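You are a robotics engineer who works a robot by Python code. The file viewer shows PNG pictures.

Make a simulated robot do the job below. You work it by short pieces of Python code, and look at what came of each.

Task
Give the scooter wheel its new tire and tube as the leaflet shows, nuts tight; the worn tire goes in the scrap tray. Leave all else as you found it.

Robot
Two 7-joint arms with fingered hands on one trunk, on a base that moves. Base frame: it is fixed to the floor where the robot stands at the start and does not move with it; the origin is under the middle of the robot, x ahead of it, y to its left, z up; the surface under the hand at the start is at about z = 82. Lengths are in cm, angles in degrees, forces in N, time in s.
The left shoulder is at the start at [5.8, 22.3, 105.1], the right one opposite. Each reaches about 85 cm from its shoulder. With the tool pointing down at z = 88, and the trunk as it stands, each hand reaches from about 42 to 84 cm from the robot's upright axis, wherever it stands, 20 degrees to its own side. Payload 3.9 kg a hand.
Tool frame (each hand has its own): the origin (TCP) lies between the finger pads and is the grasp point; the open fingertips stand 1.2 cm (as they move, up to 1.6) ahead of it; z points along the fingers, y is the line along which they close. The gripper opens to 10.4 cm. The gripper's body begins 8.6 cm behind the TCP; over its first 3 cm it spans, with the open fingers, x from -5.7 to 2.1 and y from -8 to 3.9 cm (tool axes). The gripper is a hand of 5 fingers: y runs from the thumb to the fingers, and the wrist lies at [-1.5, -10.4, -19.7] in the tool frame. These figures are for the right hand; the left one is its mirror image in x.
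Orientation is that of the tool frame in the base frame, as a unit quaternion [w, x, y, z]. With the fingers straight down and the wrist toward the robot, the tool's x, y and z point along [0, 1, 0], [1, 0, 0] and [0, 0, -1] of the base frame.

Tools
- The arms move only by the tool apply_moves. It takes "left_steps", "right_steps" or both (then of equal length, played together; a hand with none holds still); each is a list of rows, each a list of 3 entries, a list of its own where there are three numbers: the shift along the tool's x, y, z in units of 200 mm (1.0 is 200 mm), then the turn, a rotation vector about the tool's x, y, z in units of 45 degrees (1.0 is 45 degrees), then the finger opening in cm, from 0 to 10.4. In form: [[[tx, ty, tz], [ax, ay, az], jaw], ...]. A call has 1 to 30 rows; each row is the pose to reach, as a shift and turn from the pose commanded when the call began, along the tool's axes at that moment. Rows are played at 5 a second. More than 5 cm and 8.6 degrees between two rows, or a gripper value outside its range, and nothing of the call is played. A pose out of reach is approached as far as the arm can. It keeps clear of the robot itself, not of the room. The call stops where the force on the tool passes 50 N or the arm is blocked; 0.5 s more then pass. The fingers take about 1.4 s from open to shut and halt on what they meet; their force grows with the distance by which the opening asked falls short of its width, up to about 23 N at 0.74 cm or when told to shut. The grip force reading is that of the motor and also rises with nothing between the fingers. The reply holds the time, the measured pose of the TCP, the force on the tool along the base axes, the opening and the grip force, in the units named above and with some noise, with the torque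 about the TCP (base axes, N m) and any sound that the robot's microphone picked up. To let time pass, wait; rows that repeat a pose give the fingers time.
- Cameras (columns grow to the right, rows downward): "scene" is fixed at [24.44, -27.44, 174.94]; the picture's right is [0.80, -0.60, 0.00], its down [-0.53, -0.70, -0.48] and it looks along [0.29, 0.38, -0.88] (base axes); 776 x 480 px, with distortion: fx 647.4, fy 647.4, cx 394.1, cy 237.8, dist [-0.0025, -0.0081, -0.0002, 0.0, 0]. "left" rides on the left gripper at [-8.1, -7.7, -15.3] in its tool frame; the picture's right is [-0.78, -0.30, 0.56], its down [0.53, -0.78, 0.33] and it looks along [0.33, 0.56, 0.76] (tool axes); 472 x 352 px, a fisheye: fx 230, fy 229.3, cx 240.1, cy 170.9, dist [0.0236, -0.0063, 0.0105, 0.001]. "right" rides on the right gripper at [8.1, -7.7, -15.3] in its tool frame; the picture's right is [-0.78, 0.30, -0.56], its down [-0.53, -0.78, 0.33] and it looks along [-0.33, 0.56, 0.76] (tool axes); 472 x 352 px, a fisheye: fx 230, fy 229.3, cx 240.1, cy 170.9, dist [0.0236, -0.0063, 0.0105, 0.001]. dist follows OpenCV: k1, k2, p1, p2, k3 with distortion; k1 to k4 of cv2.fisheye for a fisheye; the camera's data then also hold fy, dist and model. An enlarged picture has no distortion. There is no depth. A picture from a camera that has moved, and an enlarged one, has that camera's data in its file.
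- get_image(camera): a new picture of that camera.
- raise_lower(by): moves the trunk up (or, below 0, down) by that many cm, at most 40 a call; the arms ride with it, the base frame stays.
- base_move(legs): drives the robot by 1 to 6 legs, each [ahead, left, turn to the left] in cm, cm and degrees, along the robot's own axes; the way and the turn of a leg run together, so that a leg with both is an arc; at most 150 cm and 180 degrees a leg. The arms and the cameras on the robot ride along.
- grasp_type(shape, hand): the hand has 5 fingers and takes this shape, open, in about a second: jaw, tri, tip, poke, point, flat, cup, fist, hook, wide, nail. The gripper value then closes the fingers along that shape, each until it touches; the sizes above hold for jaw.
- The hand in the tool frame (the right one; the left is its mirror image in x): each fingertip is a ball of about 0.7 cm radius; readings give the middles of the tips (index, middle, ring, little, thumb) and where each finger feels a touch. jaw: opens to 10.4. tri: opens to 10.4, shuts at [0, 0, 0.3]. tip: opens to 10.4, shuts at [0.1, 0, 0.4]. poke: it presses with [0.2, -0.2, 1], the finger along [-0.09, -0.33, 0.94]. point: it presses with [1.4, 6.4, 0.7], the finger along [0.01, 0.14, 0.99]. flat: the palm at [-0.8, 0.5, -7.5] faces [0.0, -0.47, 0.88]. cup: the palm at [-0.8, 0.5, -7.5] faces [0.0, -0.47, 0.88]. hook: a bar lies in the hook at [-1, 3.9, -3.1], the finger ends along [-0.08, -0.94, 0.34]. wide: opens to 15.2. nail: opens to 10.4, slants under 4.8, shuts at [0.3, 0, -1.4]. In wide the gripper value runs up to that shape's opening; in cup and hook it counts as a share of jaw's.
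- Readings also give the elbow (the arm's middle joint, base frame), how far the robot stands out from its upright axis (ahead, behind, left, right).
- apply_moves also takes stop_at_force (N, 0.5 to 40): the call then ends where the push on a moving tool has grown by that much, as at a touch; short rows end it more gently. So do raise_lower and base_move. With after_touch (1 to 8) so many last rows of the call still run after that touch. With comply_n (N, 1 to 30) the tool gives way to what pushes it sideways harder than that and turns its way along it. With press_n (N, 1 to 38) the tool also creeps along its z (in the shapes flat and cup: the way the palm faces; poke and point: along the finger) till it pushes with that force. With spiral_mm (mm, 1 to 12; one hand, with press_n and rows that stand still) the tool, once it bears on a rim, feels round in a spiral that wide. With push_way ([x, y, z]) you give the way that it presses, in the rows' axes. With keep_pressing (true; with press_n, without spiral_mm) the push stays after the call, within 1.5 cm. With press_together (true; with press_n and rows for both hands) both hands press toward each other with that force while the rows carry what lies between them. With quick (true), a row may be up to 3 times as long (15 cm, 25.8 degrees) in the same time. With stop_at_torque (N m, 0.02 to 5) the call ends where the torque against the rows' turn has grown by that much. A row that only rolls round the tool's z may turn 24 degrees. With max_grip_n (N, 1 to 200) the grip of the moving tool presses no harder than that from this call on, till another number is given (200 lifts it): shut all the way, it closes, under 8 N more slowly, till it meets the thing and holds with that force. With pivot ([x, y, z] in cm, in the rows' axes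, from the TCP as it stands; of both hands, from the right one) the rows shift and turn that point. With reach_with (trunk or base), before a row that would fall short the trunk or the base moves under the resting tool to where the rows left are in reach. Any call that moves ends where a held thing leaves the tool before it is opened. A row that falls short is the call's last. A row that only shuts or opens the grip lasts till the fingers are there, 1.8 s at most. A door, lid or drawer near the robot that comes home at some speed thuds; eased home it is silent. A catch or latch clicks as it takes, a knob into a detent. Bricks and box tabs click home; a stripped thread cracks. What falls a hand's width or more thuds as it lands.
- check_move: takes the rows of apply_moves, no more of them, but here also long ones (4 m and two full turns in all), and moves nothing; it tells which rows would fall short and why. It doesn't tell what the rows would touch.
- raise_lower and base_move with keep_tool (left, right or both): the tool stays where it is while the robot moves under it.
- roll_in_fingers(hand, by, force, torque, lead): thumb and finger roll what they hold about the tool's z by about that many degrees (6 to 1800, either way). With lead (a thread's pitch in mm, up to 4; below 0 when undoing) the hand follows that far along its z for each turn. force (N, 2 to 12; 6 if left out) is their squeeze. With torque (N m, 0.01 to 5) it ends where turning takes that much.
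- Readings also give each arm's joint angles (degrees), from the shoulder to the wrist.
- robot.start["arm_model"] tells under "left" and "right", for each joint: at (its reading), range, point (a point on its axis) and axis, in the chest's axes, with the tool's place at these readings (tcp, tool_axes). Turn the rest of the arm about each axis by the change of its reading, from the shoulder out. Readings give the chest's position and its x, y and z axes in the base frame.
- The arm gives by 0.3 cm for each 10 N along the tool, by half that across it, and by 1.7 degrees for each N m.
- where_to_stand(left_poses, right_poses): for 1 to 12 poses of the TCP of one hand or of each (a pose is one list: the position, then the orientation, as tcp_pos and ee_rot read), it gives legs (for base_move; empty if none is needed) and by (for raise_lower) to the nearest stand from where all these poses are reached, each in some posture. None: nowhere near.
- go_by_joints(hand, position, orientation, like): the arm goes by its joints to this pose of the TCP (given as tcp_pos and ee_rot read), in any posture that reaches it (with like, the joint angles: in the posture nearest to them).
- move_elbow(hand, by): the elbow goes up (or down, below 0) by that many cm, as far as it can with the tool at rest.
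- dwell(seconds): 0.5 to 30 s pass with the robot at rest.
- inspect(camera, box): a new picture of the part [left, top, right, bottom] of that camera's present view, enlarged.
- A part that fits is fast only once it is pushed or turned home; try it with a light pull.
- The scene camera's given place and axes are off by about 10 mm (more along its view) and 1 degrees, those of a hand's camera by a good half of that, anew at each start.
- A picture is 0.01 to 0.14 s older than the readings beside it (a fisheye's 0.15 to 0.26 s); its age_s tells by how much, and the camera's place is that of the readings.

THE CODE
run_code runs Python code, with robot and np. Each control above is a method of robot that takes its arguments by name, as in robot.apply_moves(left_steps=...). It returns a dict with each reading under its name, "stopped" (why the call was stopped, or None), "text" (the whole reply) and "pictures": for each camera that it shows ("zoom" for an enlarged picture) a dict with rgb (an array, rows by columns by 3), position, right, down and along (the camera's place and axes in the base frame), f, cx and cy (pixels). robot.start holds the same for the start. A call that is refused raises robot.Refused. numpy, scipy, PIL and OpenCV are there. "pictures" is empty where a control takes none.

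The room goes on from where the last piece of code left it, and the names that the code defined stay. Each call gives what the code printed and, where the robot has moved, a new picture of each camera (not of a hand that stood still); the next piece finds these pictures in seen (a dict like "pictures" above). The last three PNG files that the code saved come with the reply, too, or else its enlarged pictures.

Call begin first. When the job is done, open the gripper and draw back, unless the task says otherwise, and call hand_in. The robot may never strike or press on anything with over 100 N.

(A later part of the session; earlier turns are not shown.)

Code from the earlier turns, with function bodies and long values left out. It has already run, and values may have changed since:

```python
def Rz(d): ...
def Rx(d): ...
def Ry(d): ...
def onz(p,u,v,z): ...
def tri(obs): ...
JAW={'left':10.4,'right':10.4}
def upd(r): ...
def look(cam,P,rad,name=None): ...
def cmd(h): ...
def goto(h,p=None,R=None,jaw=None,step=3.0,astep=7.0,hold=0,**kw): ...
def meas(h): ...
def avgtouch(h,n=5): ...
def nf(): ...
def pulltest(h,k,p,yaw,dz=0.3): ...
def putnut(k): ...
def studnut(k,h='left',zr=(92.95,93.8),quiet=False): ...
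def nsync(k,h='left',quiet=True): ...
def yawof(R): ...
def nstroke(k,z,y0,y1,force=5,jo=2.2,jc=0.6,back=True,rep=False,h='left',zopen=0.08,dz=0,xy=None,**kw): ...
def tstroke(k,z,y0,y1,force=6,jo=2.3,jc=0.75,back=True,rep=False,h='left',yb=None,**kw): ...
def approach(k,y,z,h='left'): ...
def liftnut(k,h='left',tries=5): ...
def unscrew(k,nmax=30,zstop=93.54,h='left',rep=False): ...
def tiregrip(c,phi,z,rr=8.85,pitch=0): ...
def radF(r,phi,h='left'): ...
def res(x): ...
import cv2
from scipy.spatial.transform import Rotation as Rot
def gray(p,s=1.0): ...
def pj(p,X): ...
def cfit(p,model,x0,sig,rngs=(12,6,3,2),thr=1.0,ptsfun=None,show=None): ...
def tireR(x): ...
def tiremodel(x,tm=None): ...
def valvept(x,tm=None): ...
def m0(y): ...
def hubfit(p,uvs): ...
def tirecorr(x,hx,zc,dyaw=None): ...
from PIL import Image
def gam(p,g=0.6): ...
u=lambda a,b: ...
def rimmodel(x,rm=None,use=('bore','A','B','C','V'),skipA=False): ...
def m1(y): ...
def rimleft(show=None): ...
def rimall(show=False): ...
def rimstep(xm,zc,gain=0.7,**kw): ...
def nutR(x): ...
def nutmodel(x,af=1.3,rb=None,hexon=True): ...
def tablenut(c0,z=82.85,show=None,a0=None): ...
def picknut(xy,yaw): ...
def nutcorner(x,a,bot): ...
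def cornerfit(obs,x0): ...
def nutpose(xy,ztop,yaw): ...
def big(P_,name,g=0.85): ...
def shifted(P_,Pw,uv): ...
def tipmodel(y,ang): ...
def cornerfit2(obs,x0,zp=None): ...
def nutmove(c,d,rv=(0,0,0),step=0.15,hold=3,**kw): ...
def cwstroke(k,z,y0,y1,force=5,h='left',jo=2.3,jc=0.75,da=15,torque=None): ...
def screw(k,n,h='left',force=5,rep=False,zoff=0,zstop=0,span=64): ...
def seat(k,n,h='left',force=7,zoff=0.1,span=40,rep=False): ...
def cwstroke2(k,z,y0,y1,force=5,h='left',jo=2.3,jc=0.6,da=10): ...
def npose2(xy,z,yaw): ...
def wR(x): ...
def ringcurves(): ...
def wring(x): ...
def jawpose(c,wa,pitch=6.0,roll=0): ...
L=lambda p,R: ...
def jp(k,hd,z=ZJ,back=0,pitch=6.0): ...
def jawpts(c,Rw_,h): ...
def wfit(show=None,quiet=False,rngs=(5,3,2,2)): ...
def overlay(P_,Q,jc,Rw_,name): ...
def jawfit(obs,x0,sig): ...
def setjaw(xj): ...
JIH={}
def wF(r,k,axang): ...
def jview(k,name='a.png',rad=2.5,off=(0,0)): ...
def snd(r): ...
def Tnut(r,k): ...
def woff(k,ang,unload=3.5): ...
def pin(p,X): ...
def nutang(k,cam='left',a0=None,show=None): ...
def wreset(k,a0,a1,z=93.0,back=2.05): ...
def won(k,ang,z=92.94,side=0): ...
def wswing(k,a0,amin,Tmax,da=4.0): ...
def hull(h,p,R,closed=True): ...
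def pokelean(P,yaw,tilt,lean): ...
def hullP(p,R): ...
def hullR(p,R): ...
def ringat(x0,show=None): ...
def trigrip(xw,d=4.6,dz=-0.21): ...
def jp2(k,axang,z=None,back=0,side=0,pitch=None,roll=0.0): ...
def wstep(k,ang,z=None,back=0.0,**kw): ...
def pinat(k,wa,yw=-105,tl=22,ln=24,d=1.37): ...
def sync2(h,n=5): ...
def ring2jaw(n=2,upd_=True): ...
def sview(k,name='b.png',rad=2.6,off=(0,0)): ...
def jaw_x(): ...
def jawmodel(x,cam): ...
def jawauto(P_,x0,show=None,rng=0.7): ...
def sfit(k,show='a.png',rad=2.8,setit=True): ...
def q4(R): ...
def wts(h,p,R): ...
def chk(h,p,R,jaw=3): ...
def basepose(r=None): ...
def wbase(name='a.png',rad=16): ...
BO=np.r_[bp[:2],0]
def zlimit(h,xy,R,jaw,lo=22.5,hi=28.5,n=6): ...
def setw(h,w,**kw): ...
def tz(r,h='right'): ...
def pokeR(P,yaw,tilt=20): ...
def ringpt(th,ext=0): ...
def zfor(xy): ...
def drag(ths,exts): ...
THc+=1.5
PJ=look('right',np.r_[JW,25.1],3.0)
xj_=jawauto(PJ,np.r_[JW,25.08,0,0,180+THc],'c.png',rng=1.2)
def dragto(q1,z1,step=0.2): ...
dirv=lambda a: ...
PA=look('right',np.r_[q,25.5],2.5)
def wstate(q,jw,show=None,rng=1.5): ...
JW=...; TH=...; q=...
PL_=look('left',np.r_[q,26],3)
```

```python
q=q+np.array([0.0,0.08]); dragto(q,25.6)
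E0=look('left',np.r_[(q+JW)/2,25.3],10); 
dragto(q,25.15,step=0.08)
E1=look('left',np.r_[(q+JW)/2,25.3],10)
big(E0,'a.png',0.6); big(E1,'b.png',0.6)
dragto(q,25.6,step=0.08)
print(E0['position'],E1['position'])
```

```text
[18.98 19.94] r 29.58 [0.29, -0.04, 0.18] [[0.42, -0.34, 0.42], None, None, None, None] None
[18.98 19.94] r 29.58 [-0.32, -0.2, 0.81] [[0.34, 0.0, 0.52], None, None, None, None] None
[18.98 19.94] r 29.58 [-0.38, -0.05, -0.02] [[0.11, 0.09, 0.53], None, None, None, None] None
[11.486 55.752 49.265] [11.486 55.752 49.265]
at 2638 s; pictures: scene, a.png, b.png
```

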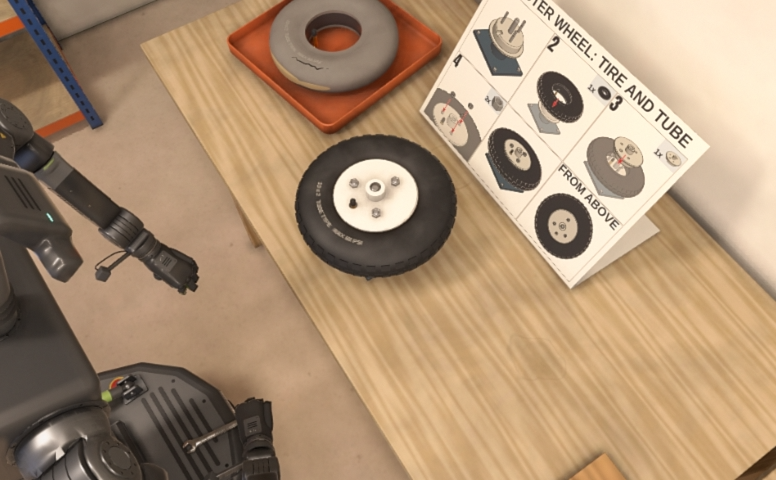

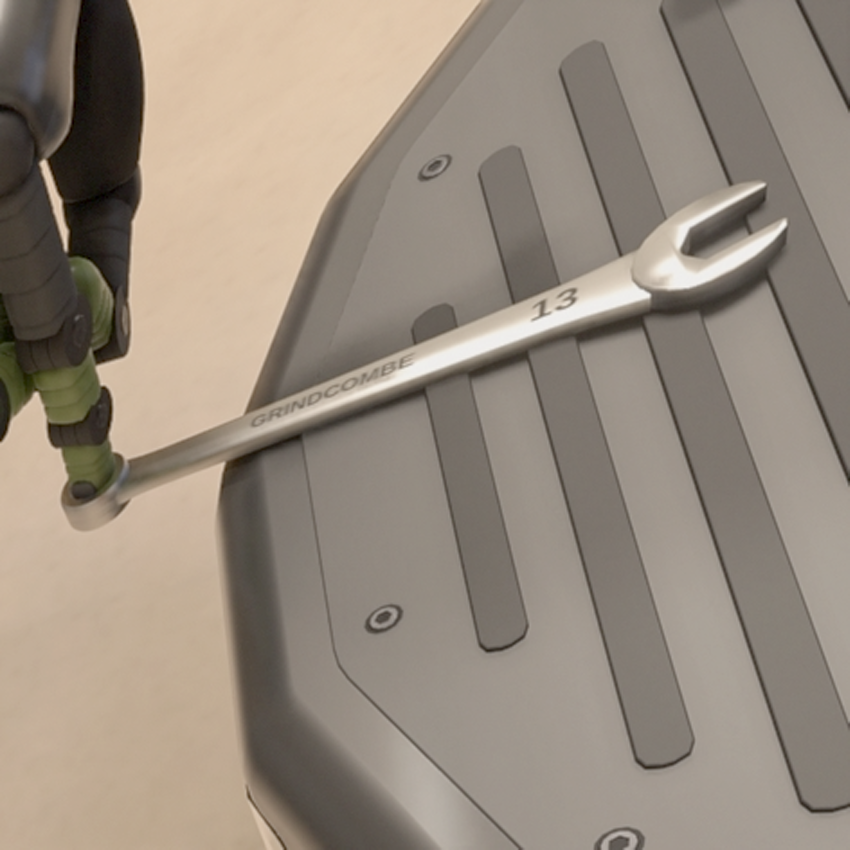

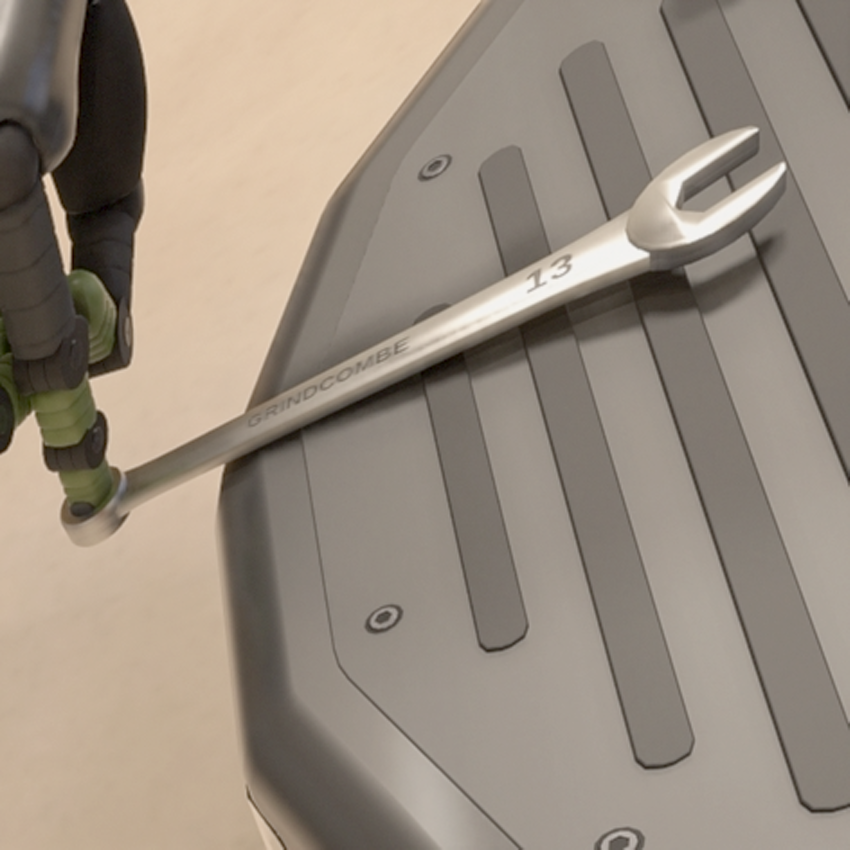

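```python
for z in (25.9,25.6,25.3,25.0,24.7):
    lo,hi=24.5,29.5
    for i in range(6):
        m_=(lo+hi)/2
        if chk('right',*pokeR(np.r_[BO[:2]+m_*dirv(-12),z],70),0)=='OK': hi=m_
        else: lo=m_
    print(z,round(hi,2))
```

```text
25.9 24.58
25.6 26.84
25.3 27.08
25.0 27.31
24.7 27.39
at 2638 s; pictures: scene
```

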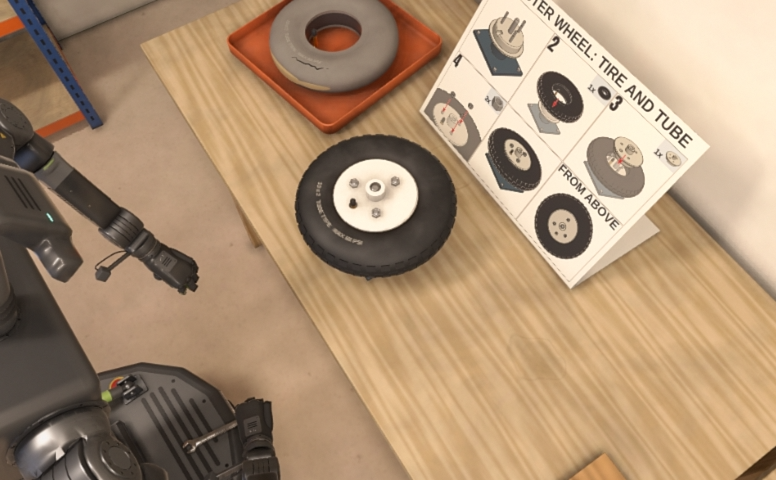

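```python
dragto(q,25.35,step=0.08); E0=look('left',np.r_[(q+JW)/2,25.3],10)
dragto(q,24.95,step=0.08); E1=look('left',np.r_[(q+JW)/2,25.3],10)
dragto(q,25.6,step=0.08); E2=look('left',np.r_[(q+JW)/2,25.3],10)
a=cv2.resize(gam(E0,0.6),None,fx=3,fy=3,interpolation=cv2.INTER_CUBIC)[100:1000]; b=cv2.resize(gam(E1,0.6),None,fx=3,fy=3,interpolation=cv2.INTER_CUBIC)[100:1000]
Image.fromarray(np.dstack([a[...,1],b[...,1],b[...,1]])).save('a.png')
big(E2,'b.png',0.6)
for s_ in (0,3,4,5,7.5,15): print(s_,(pj(E0,np.r_[q-s_*dirv(TH),25.25])[0]+.5)*3-.5-[0,100])
```

```text
[18.98 19.94] r 29.58 [-0.02, 0.1, 1.24] [[0.4, 0.06, 0.5], None, None, None, None] None
[18.98 19.94] r 29.58 [1.25, -0.76, 1.4] [[0.38, 0.11, 0.52], None, None, None, None] None
[18.98 19.94] r 29.58 [0.55, 0.14, 0.15] [[0.16, 0.05, 0.35], None, None, None, None] None
0 [162.355 718.841]
3 [324.023 652.781]
4 [381.834 629.159]
5 [441.786 604.662]
7.5 [601.859 539.254]
15 [1191.279  298.408]
at 2643 s; pictures: scene, a.png, b.png
```

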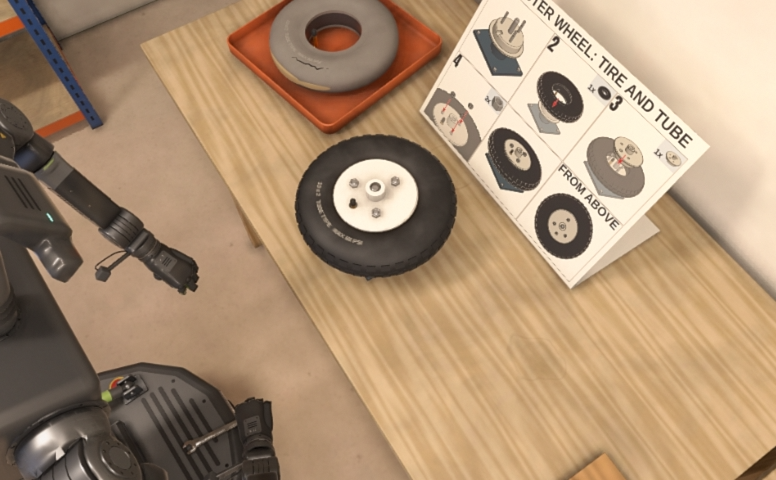

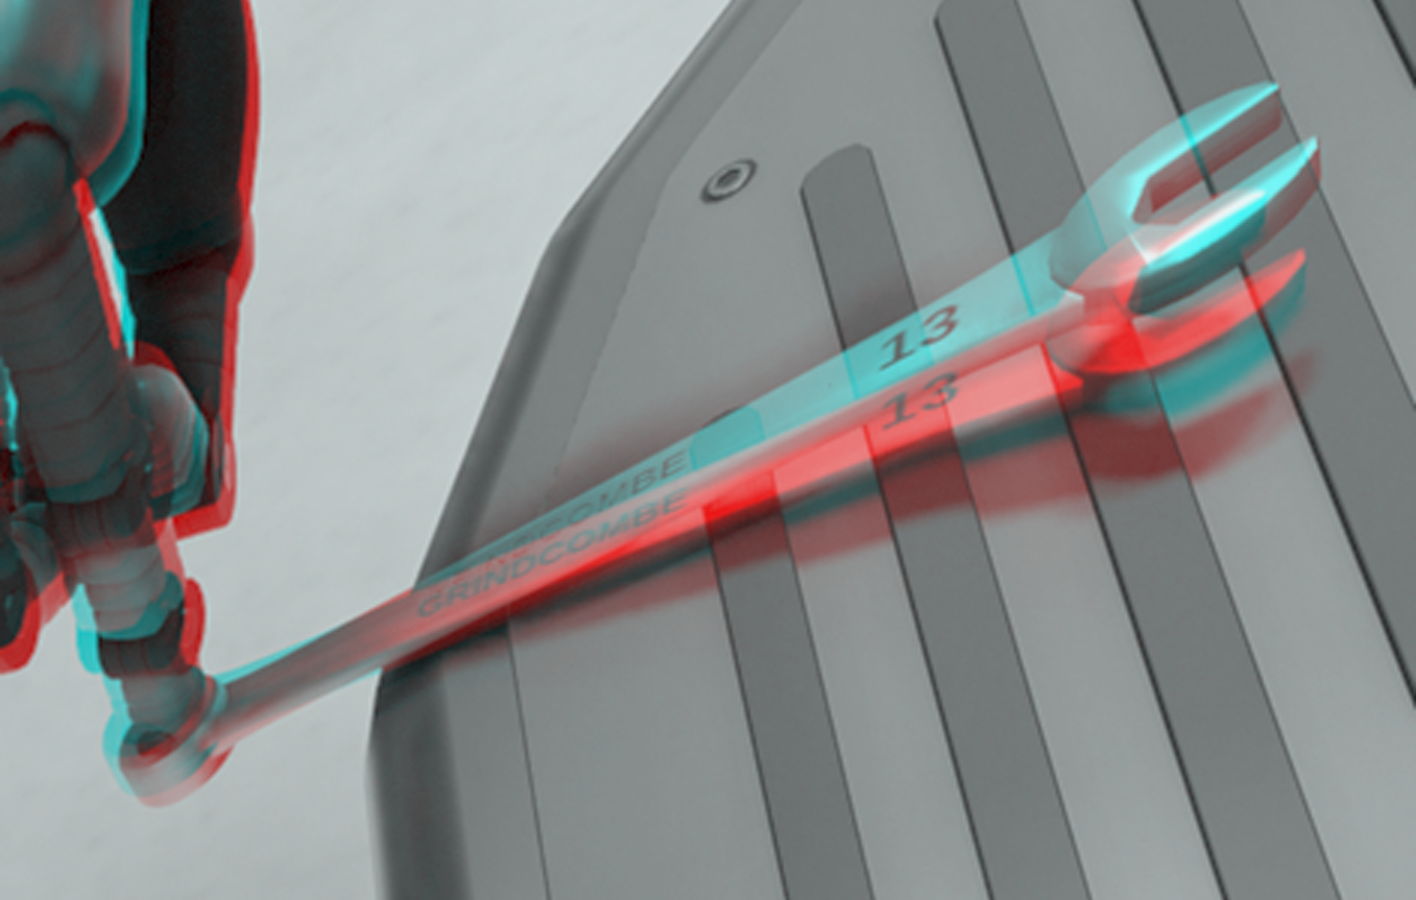

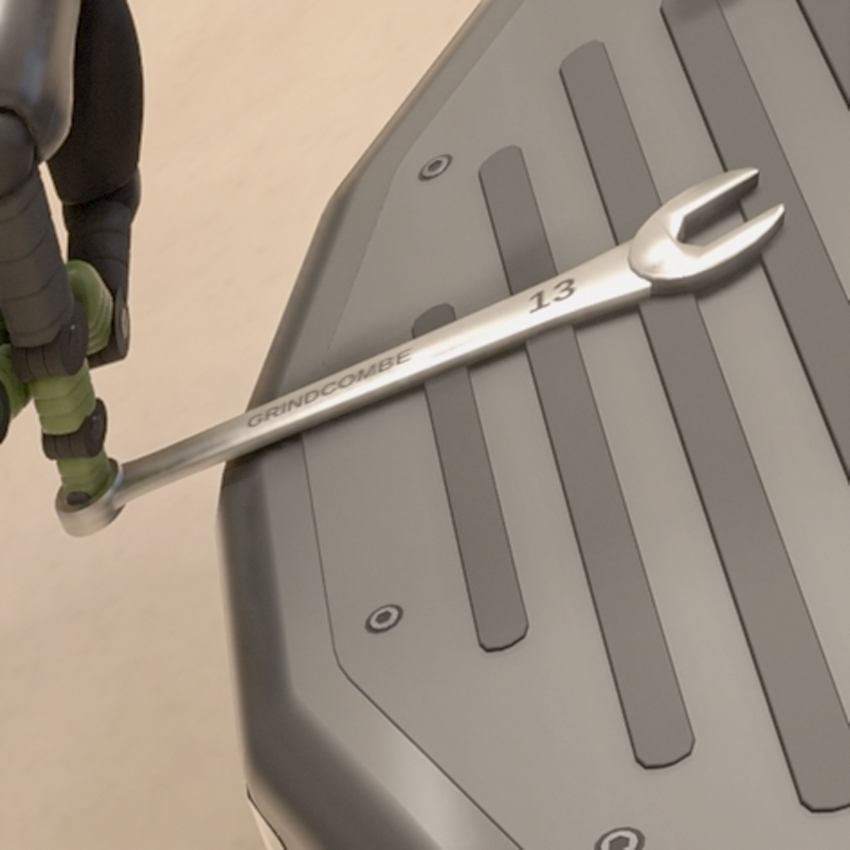

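```python
JW,TH=wstate(q,JW)
dragto(q,25.68,step=0.05)
q=BO[:2]+31.75*dirv(-11.6); r=dragto(q,25.68,step=0.12)
q=q-0.1*dirv(-11.6); r=dragto(q,25.68,step=0.05)
JW,TH=wstate(q,JW+2*dirv(-11))
E0=look('left',np.r_[(q+JW)/2,25.3],10); big(E0,'a.png',0.6)
r=dragto(q,26.6,step=0.06)
r=dragto(q,28.0,step=0.4)
E1=look('left',np.r_[(q+JW)/2,25.3],10); big(E1,'b.png',0.6)
sync2('right')
xr_=ringat(np.r_[q,25.2,0,0,180+TH],'c.png'); JW,TH=wstate(xr_[:2],JW)
```

```text
jaw [  4.11  22.27  25.08   0.     0.   169.96] change [-0.08 -0.39  0.38] e 0.46 70 102 score 248
len 15.06 dir -8.9 COM r 22.09 az -12.9
[18.98 19.94] r 29.58 [0.15, 0.09, 0.07] [[0.18, 0.06, 0.52], None, None, None, None] None
[21.13 19.63] r 31.75 [-0.11, 0.35, 0.23] [[-0.11, -0.1, 0.68], None, None, None, None] None
[21.03 19.65] r 31.65 [-0.01, -0.13, -0.26] None None
jaw [  5.93  21.73  25.08   0.     0.   171.42] change [-0.22 -0.14 -0.07] e 0.48 70 101 score 253
len 15.25 dir -7.9 COM r 23.97 az -12.8
[21.03 19.65] r 31.65 [-0.04, -0.01, -0.19] None None
[21.03 19.65] r 31.65 [-0.58, -0.17, -0.25] None None
ring [ 20.84  19.36  25.01   0.02  -0.36 171.84] e 0.02 34
jaw [  6.02  21.48  25.08   0.     0.   171.5 ] change [ 0.04 -0.25  0.54] e 0.60 71 101 score 253
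len 14.97 dir -8.1 COM r 24.13 az -13.4
at 2655 s; pictures: scene, right, a.png, b.png, c.png
```

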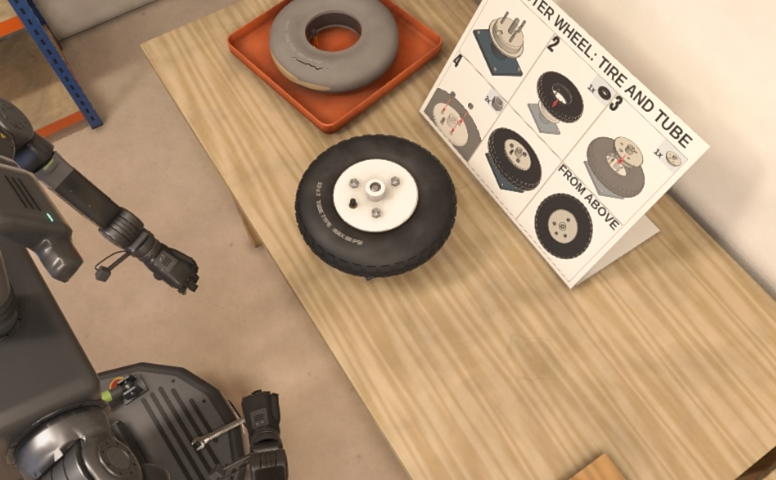

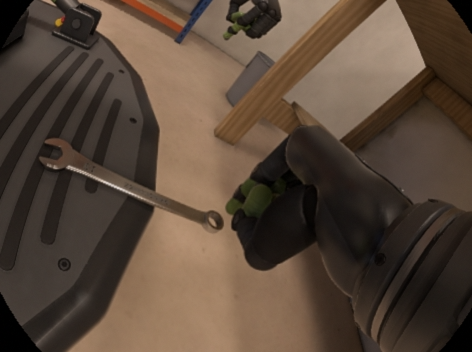

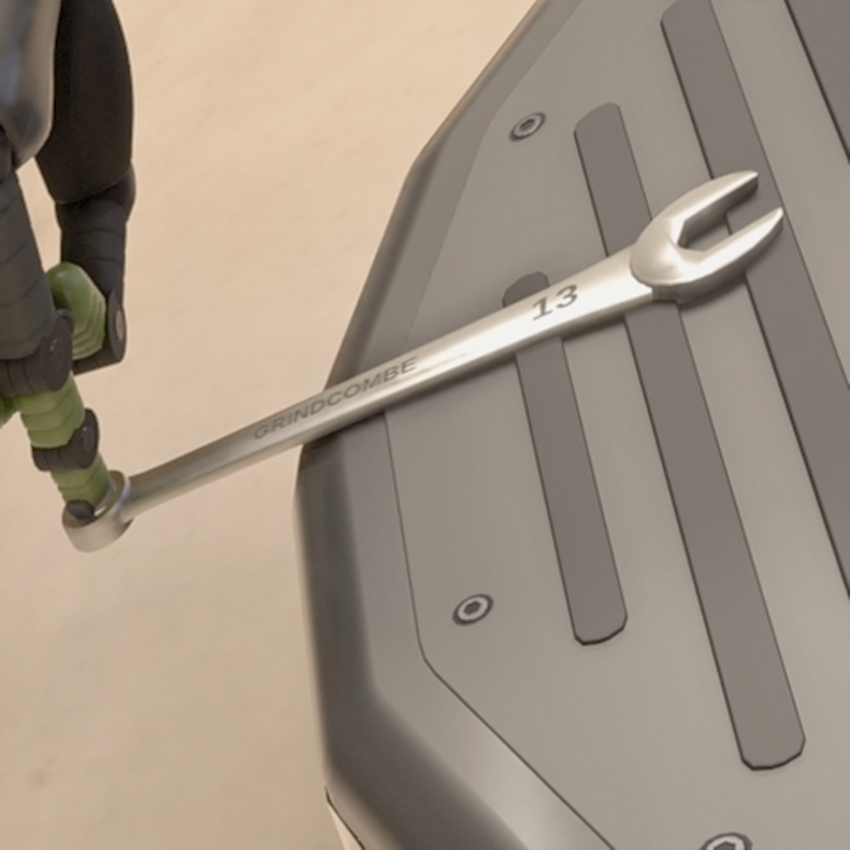

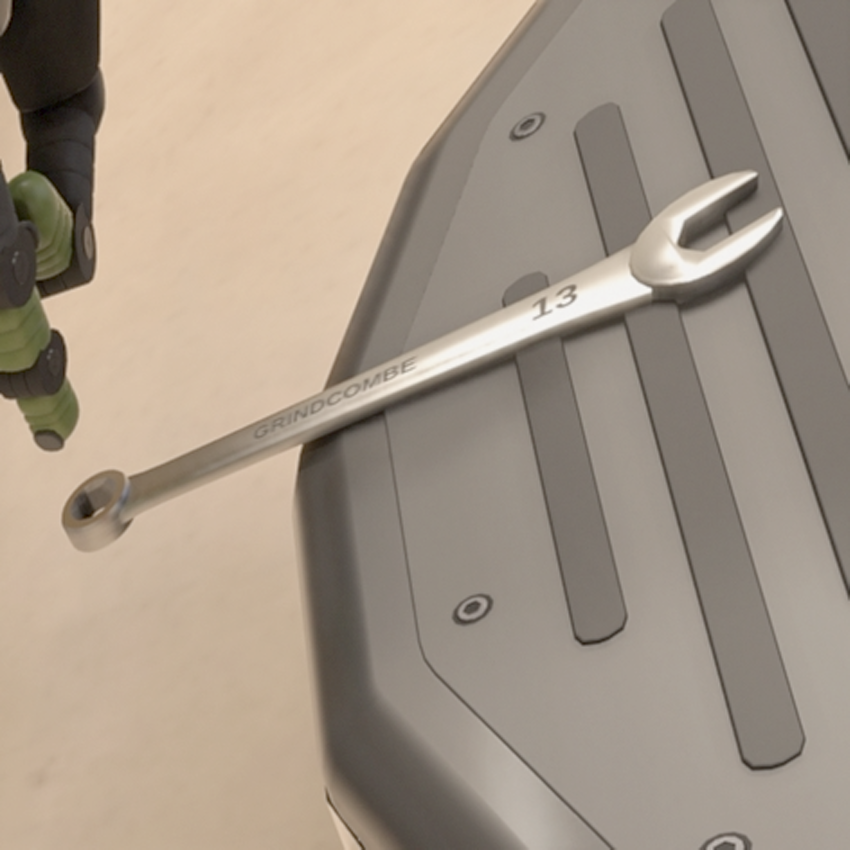

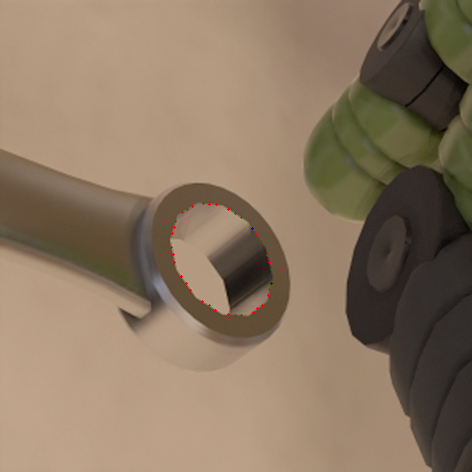

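```python
p,R=cmd('right'); r=goto('right',p+[0,0,4],R,hold=1)
r=upd(robot.grasp_type(shape='tri',hand='right')); JAW['right']=10.4; r=setw('right',2.4); sync2('right'); print(r['right_fingertips'])
nq=np.array([-0.012,-0.049,1]); nq/=np.linalg.norm(nq); aq=np.cross(nq,[0,0,1]); QG=Rot.from_rotvec(aq/np.linalg.norm(aq)*np.arcsin(np.linalg.norm(aq))).as_matrix()
def flipgrip(ring,wa,d=3.4,zt=0.22,pitch=0,roll=0):
    Rw_=Rz(wa)@Ry(pitch)@Rx(roll); R=Rw_@np.diag([1.,-1,-1])@QG
    return np.array(ring)+Rw_@[d,0,0]-R@np.array([0.0,-0.10,zt]),R
RING3=np.array([20.97,19.46,24.93]); WA3=171.8
for d in (3.8,3.6,3.4,3.2): print(d,chk('right',*flipgrip(RING3,WA3,d,pitch=-0.4),2.4))
pg,Rg=flipgrip(RING3,WA3,3.4,pitch=-0.4)
r=goto('right',pg+[0,0,2.0],Rg,step=1.5,hold=3,stop_at_force=3); sync2('right'); print(cmd('right')[0],pg)
PA=look('right',pg+[0,0,0.5],3.5); big(PA,'a.png',0.6); PL_=look('left',pg+[0,0,1],4); big(PL_,'b.png',0.6)
JW,TH=wstate(RING3[:2],JW,'c.png',rng=0.8)
```

```text
[[0.88, 1.89, 0.41], [-0.89, 1.89, 0.36], [-2.47, -0.73, -5.54], [-3.65, -0.79, -6.16], [-0.05, -1.89, 0.22]]
3.8 x(base 0.0 10.0 to the left)
3.6 x(base 0.0 10.0 to the left)
3.4 x(base 0.0 10.0 to the left)
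3.2 OK
[17.442 20.085 27.243] [17.622 20.033 25.178]
jaw [  5.99  21.71  25.08   0.     0.   172.4 ] change [-0.06  0.23  0.09] e 0.53 74 101 score 249
len 15.14 dir -8.5 COM r 24.05 az -13.0
at 2663 s; pictures: scene, right, a.png, b.png, c.png
```

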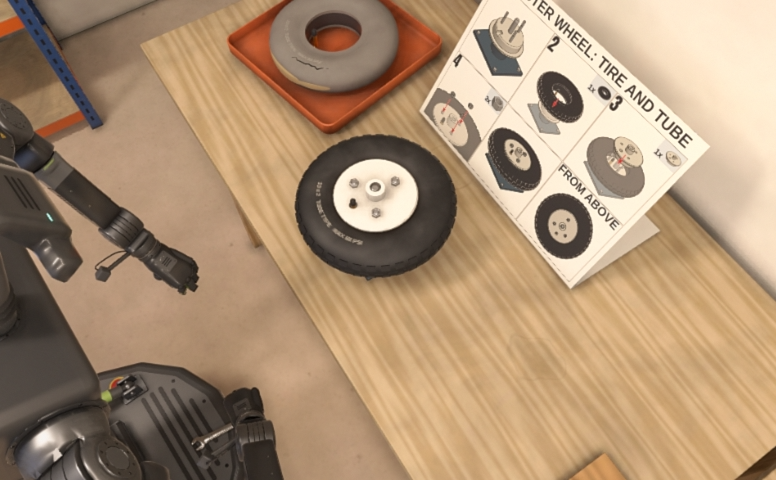

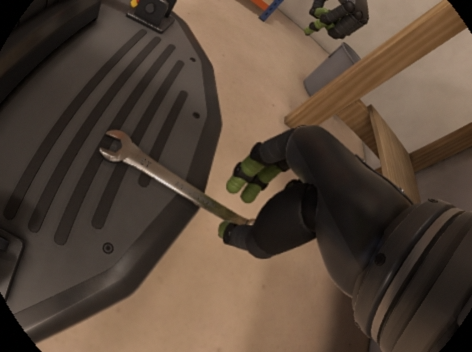

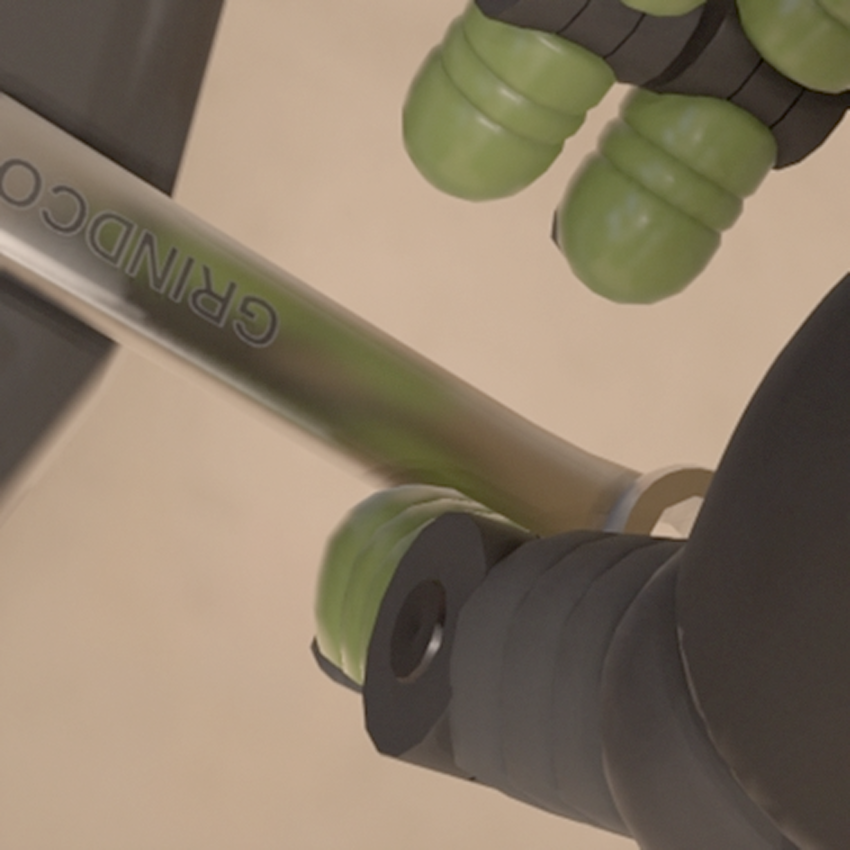

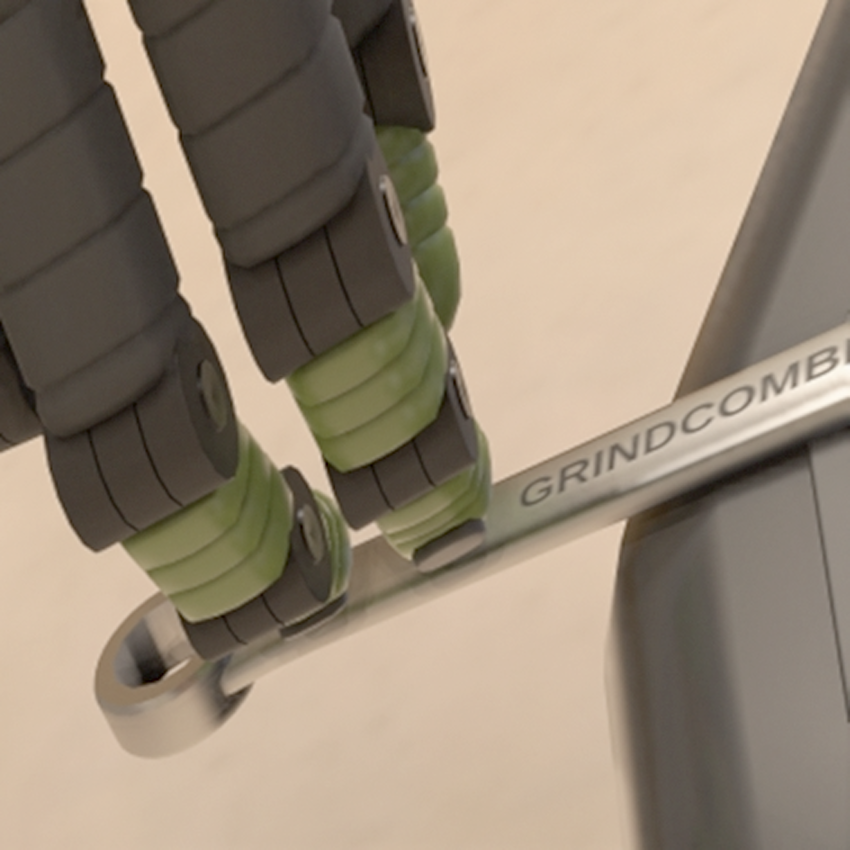

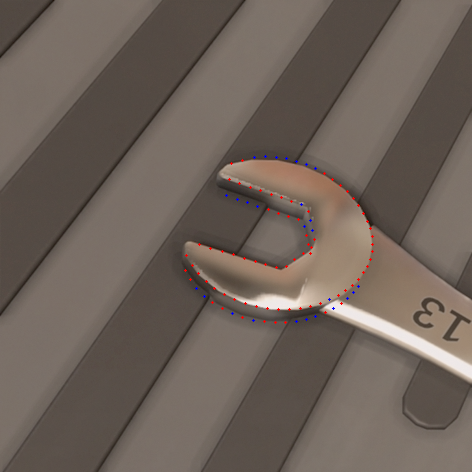

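```python
print('G',tri([(PA,*u(256,323)),(PL_,*u(536,492))]), onz(PA,*u(256,323),25.18))
Gp=onz(PA,*u(256,323),25.18); print('lateral of G from line',(Gp[:2]-RING3[:2])@dirv(WA3+90),'along',(Gp[:2]-RING3[:2])@dirv(WA3))
RING3=np.array([20.95,19.55,24.95]); WA3=171.8
print('lateral',(Gp[:2]-RING3[:2])@dirv(WA3+90))
pg,Rg=flipgrip(RING3,WA3,3.15,zt=0.13,pitch=-0.4); print(chk('right',pg,Rg,2.4))
r=goto('right',pg+[0,0,1.2],Rg,step=0.5,hold=1)
r=goto('right',pg,Rg,step=0.2,hold=3,stop_at_force=1.5); print(r['stopped'],tz(r),np.mean([meas('right')[0] for i in range(4)],0),pg)
r=goto('right',pg,Rg,jaw=1.7,hold=2); print(tz(r),r['right_fingertips'])
PA=look('right',pg,3.0); big(PA,'a.png',0.6); PL_=look('left',pg,3.5); big(PL_,'b.png',0.6)
```

```text
G (array([16.131, 20.363, 25.177]), [0.05, 0.05]) [16.076 20.36  25.18 ]
lateral of G from line -0.19252002110524744 along 4.9723343165162595
lateral -0.10629273899765684
OK
None None [17.906 20.084 25.136] [17.848 20.091 25.107]
None [[0.87, 1.48, 0.4], [-0.91, 1.57, 0.39], [-2.47, -0.73, -5.54], [-3.67, -0.84, -6.2], [0.01, -1.7, 0.34]]
at 2666 s; pictures: scene, right, a.png, b.png
```

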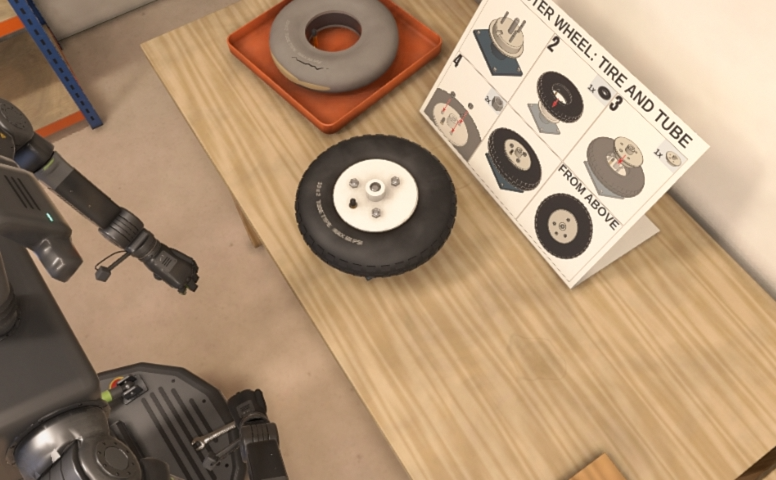

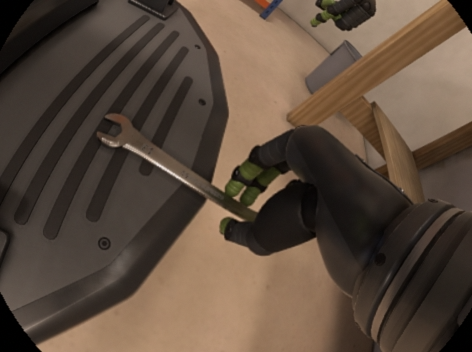

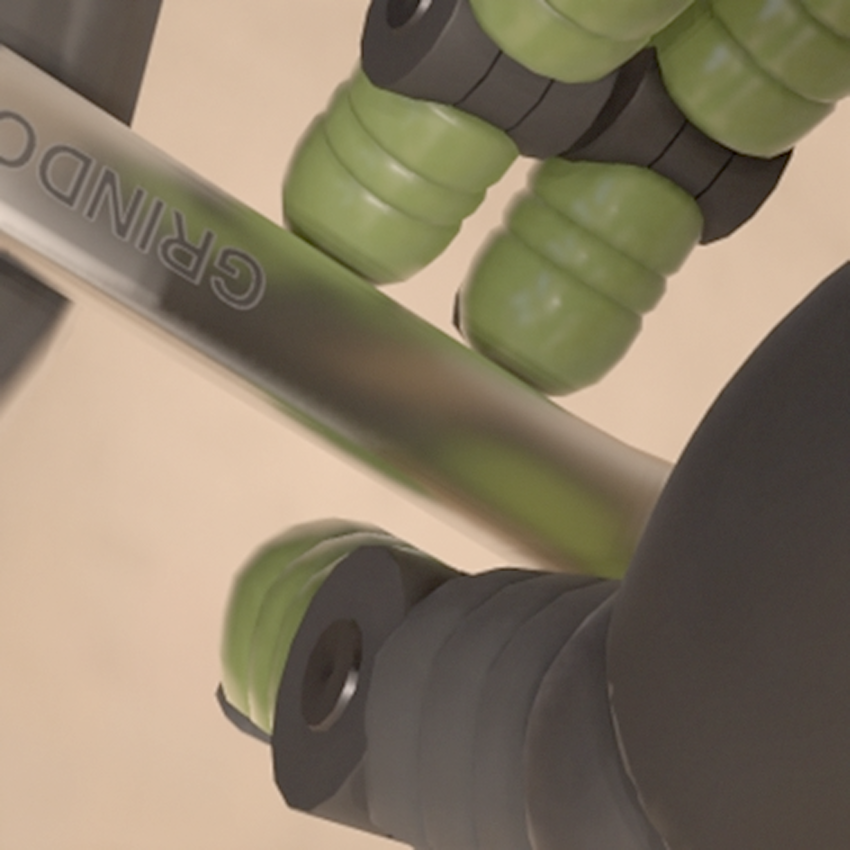

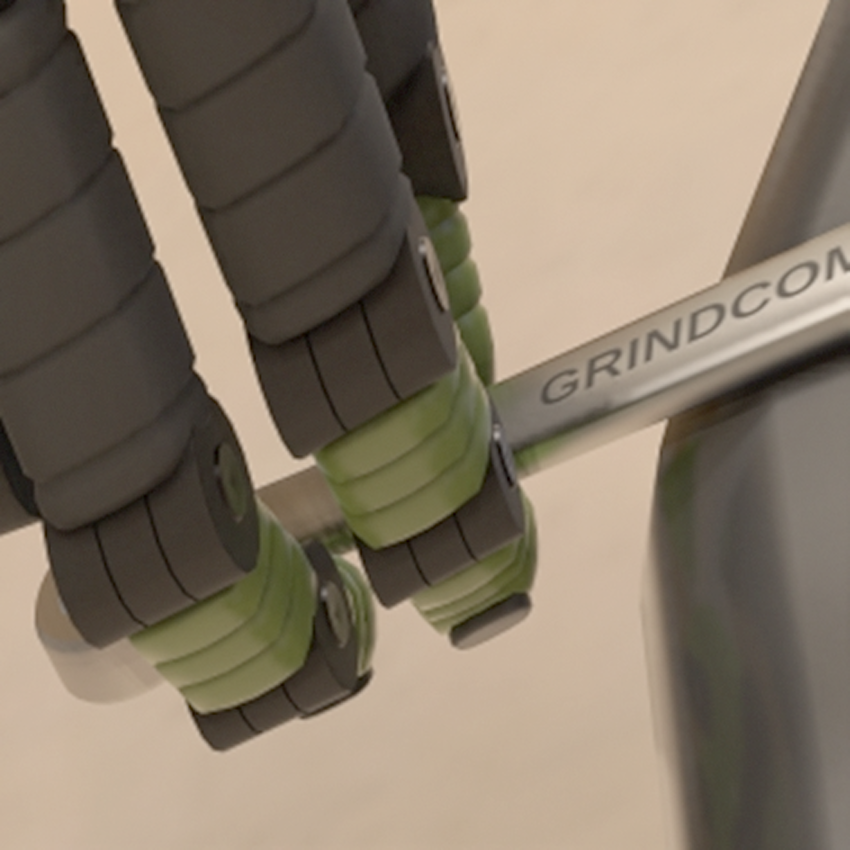

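```python
r=goto('right',pg,Rg,jaw=0,hold=2,max_grip_n=5); print(r['right_gripper_width'],r['right_gripper_force'],tz(r),r['right_fingertips'],r['right_mean force'])
T_=avgtouch('right',2)
PA=look('right',pg,3.0); big(PA,'a.png',0.6); PL_=look('left',np.r_[13,20.6,25],10); big(PL_,'b.png',0.6)
```

```text
0.74 4.8 [[0.93, 0.7, 0.18], [-0.8, 0.56, 0.15], None, None, [0.01, -0.67, 0.04]] [[0.89, 1.15, 0.43], [-0.82, 1.1, 0.37], [-2.47, -0.71, -6.1], [-3.55, -0.88, -6.73], [0.05, -1.21, 0.3]] [0.06, 0.14, 0.09]
  touch [[0.88, 0.64, 0.2], [-0.77, 0.58, 0.22], None, None, [-0.05, -0.72, 0.22]] F [-0.2  -0.2  -0.55] w 0.7
at 2669 s; pictures: scene, right, a.png, b.png
```

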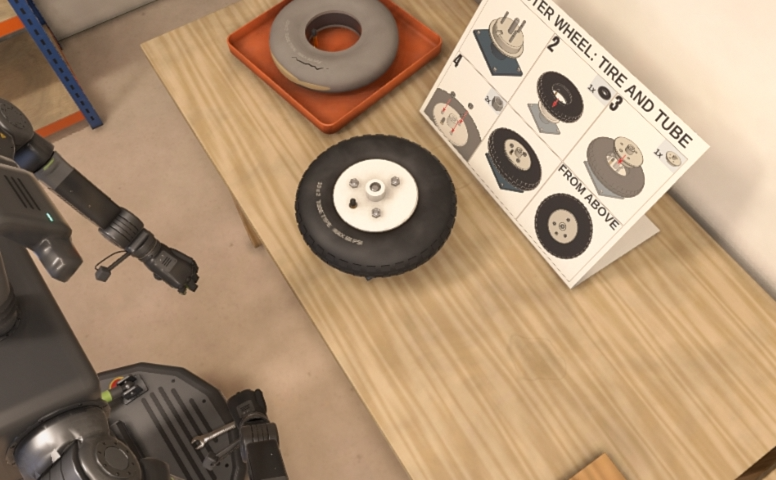

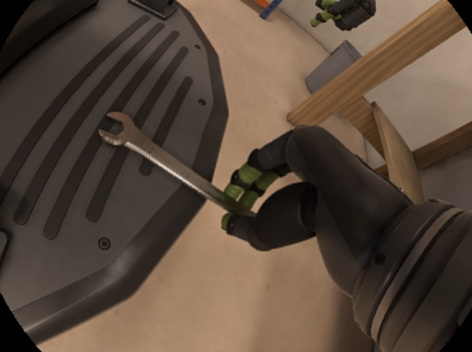

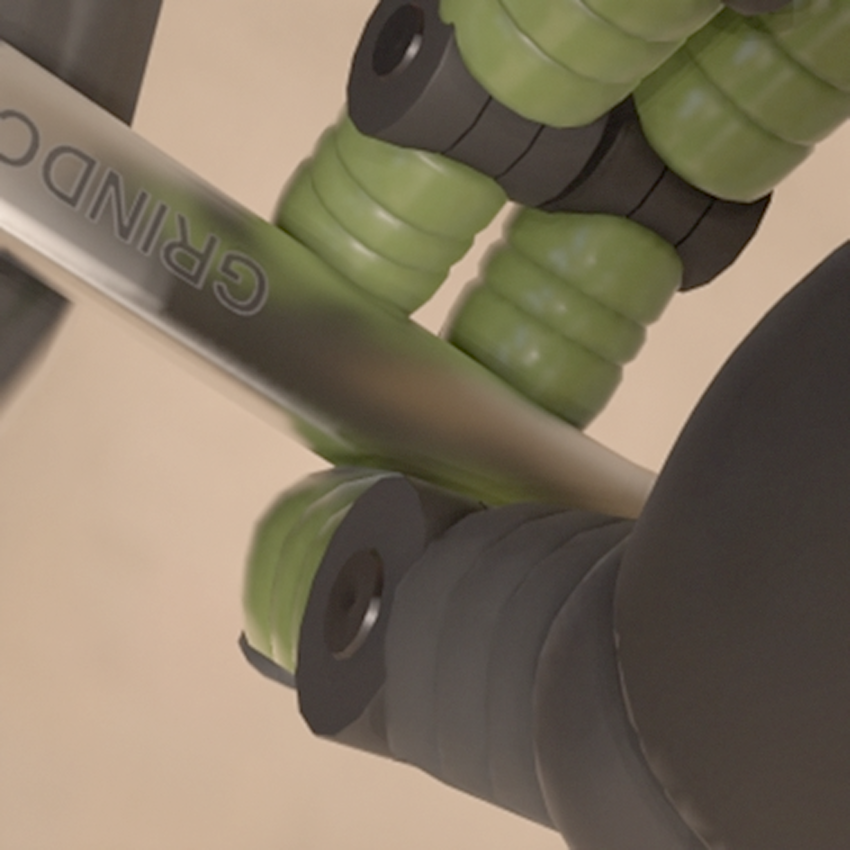

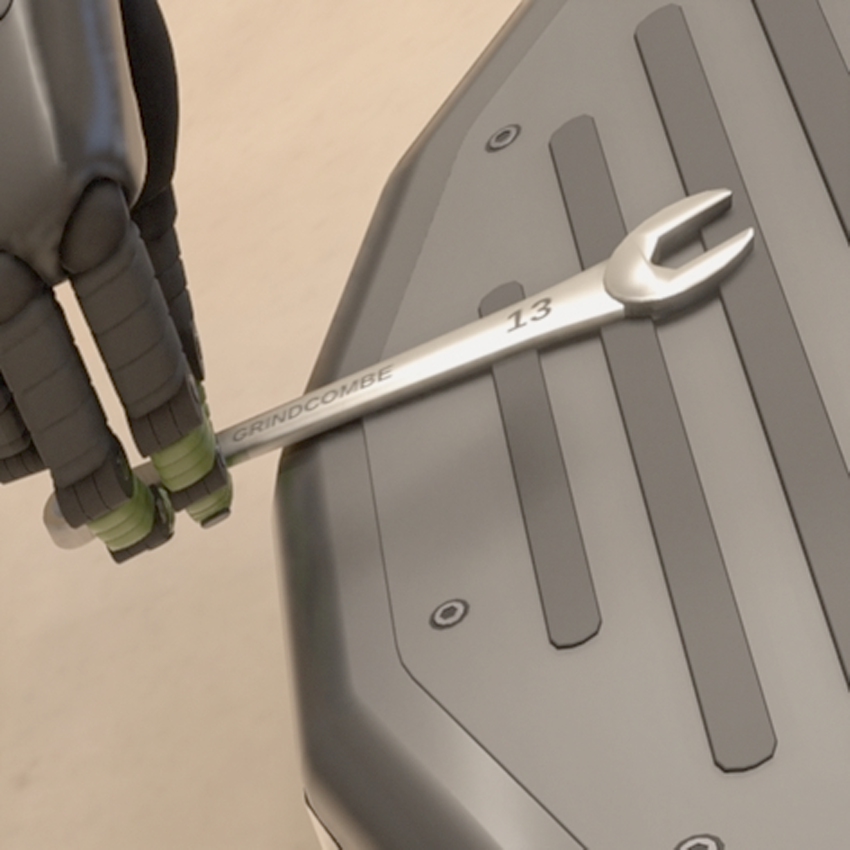

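```python
r=goto('right',pg,Rg,jaw=0,hold=1,max_grip_n=9); print(r['right_gripper_width'],r['right_gripper_force'],tz(r))
TJ0=np.array([11.9,0,0.15])
def jtool(show=None,z=None,quiet=False):
    """jaw in the tool frame, from the hand camera (depth from the size of the head is weak: z held)"""
    pm,Rm=meas('right'); c=pm+Rm@JIH['p']; P_=look('right',c,2.6)
    Rw_=Rm@JIH['R']; x0=np.r_[c,np.degrees(np.arctan2(Rw_[2,1],Rw_[2,2])),-np.degrees(np.arcsin(Rw_[2,0])),np.degrees(np.arctan2(Rw_[1,0],Rw_[0,0]))]
    import io,contextlib
    with contextlib.redirect_stdout(io.StringIO()): x=jawauto(P_,x0,show,rng=1.0)
    j=Rm.T@(x[:3]-pm)
    if not quiet: print('jaw in tool',j.round(2))
    return j
JIH['R']=Rg.T@Rz(WA3)@Ry(-0.4); JIH['p']=Rg.T@(np.r_[JW,25.08]-pg); print(JIH['p']); j0=jtool()
r=goto('right',pg+[0,0,1.7],Rg,step=0.4,hold=0); print(tz(r),r['stopped'])
if not r['stopped']:
    r=goto('right',pg+np.r_[5*dirv(WA3),1.7],Rg,step=0.7,hold=1); print(tz(r),r['stopped'])
    for i in range(5):
        jtool(); T_=avgtouch('right',4)
PL_=look('left',np.r_[9,21.3,26],10); big(PL_,'b.png',0.6)
```

```text
0.62 8.5 [[0.64, 0.69, -0.47], None, None, None, [0.11, -0.01, -0.54]]
[11.96  -0.101  0.249]
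jaw in tool [12.08  0.27  0.27]
[[0.89, 0.63, -0.75], None, None, None, [0.07, -0.09, -0.62]] None
[[0.8, 0.91, -1.07], None, None, None, [0.23, -0.17, -0.43]] None
jaw in tool [11.18  0.1   0.24]
  touch [[0.91, 0.9, -1.12], None, None, None, [0.2, -0.16, -0.4]] F [-0.175  0.375 -0.275] w 0.05
jaw in tool [11.01  0.02  0.24]
  touch [[0.88, 0.92, -1.12], None, None, None, [0.09, -0.1, -0.42]] F [-0.05  -0.025 -0.1  ] w 0.05
jaw in tool [11.02  0.05  0.24]
  touch [[0.88, 0.94, -1.11], None, None, None, [0.13, -0.1, -0.42]] F [-0.35 -0.5  -0.4 ] w 0.05
jaw in tool [11.04  0.04  0.24]
  touch [[0.91, 0.9, -1.09], None, None, None, [0.08, -0.12, -0.41]] F [ 0.625 -0.15  -0.2  ] w 0.05
jaw in tool [11.04 -0.04  0.23]
  touch [[0.9, 0.9, -1.06], None, None, None, [0.12, -0.13, -0.34]] F [ 0.1    0.6   -0.075] w 0.15
at 2683 s; pictures: scene, right, b.png
```

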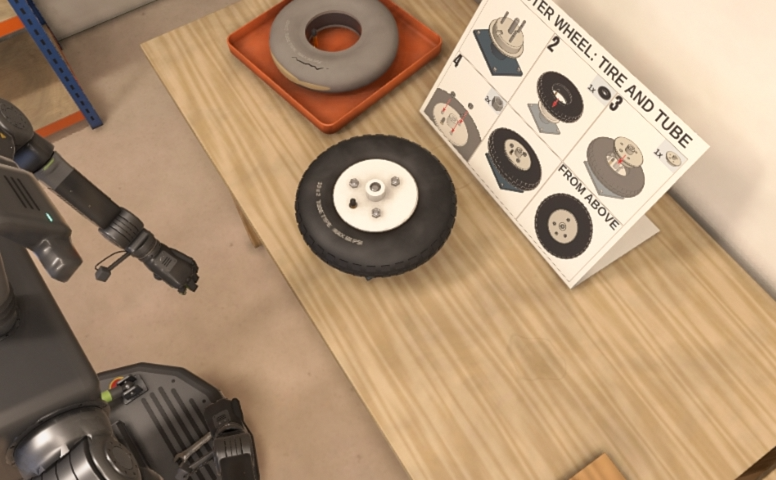

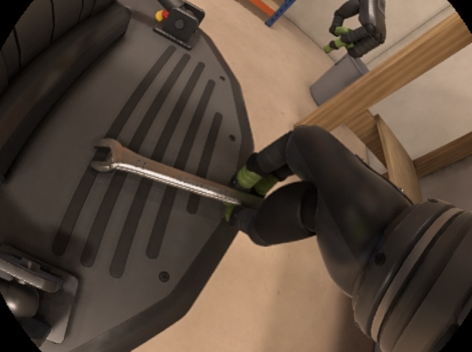

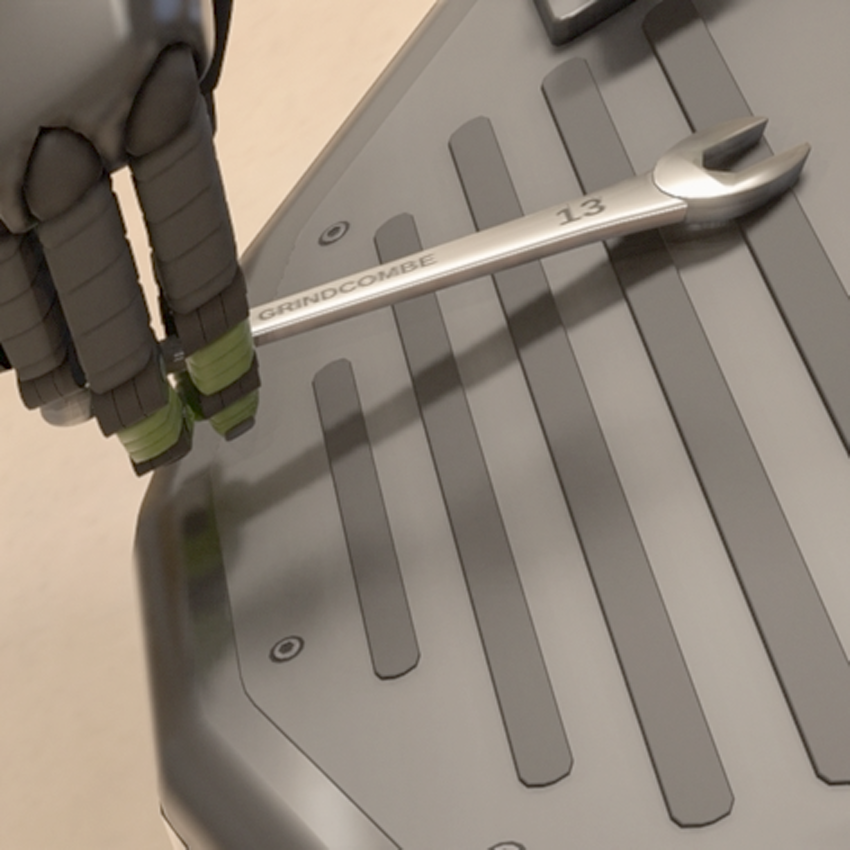

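```python
r=goto('right',pg+np.r_[0*dirv(WA3),1.7],Rg,step=0.3,hold=1); print(tz(r),r['stopped'])
PJ=look('right',np.r_[JW,25.1],3.0); x=jawauto(PJ,np.r_[JW,25.15,0,12,WA3],'c.png',rng=1.5)
c=x[:2]-7.55*dirv(x[5])-BO[:2]; print('COM r if flat',np.linalg.norm(c))
PL_=look('left',np.r_[13,20.6,26],10); big(PL_,'b.png',0.6)
```

```text
[[0.86, 0.74, -0.49], None, None, None, [0.12, -0.07, -0.48]] None
jaw [  6.16  20.53  25.15   0.    12.   174.59] change [ 0.17 -1.18  2.79] e 0.60 68 99 score 221
COM r if flat 24.44768131599687
at 2688 s; pictures: scene, right, c.png, b.png
```

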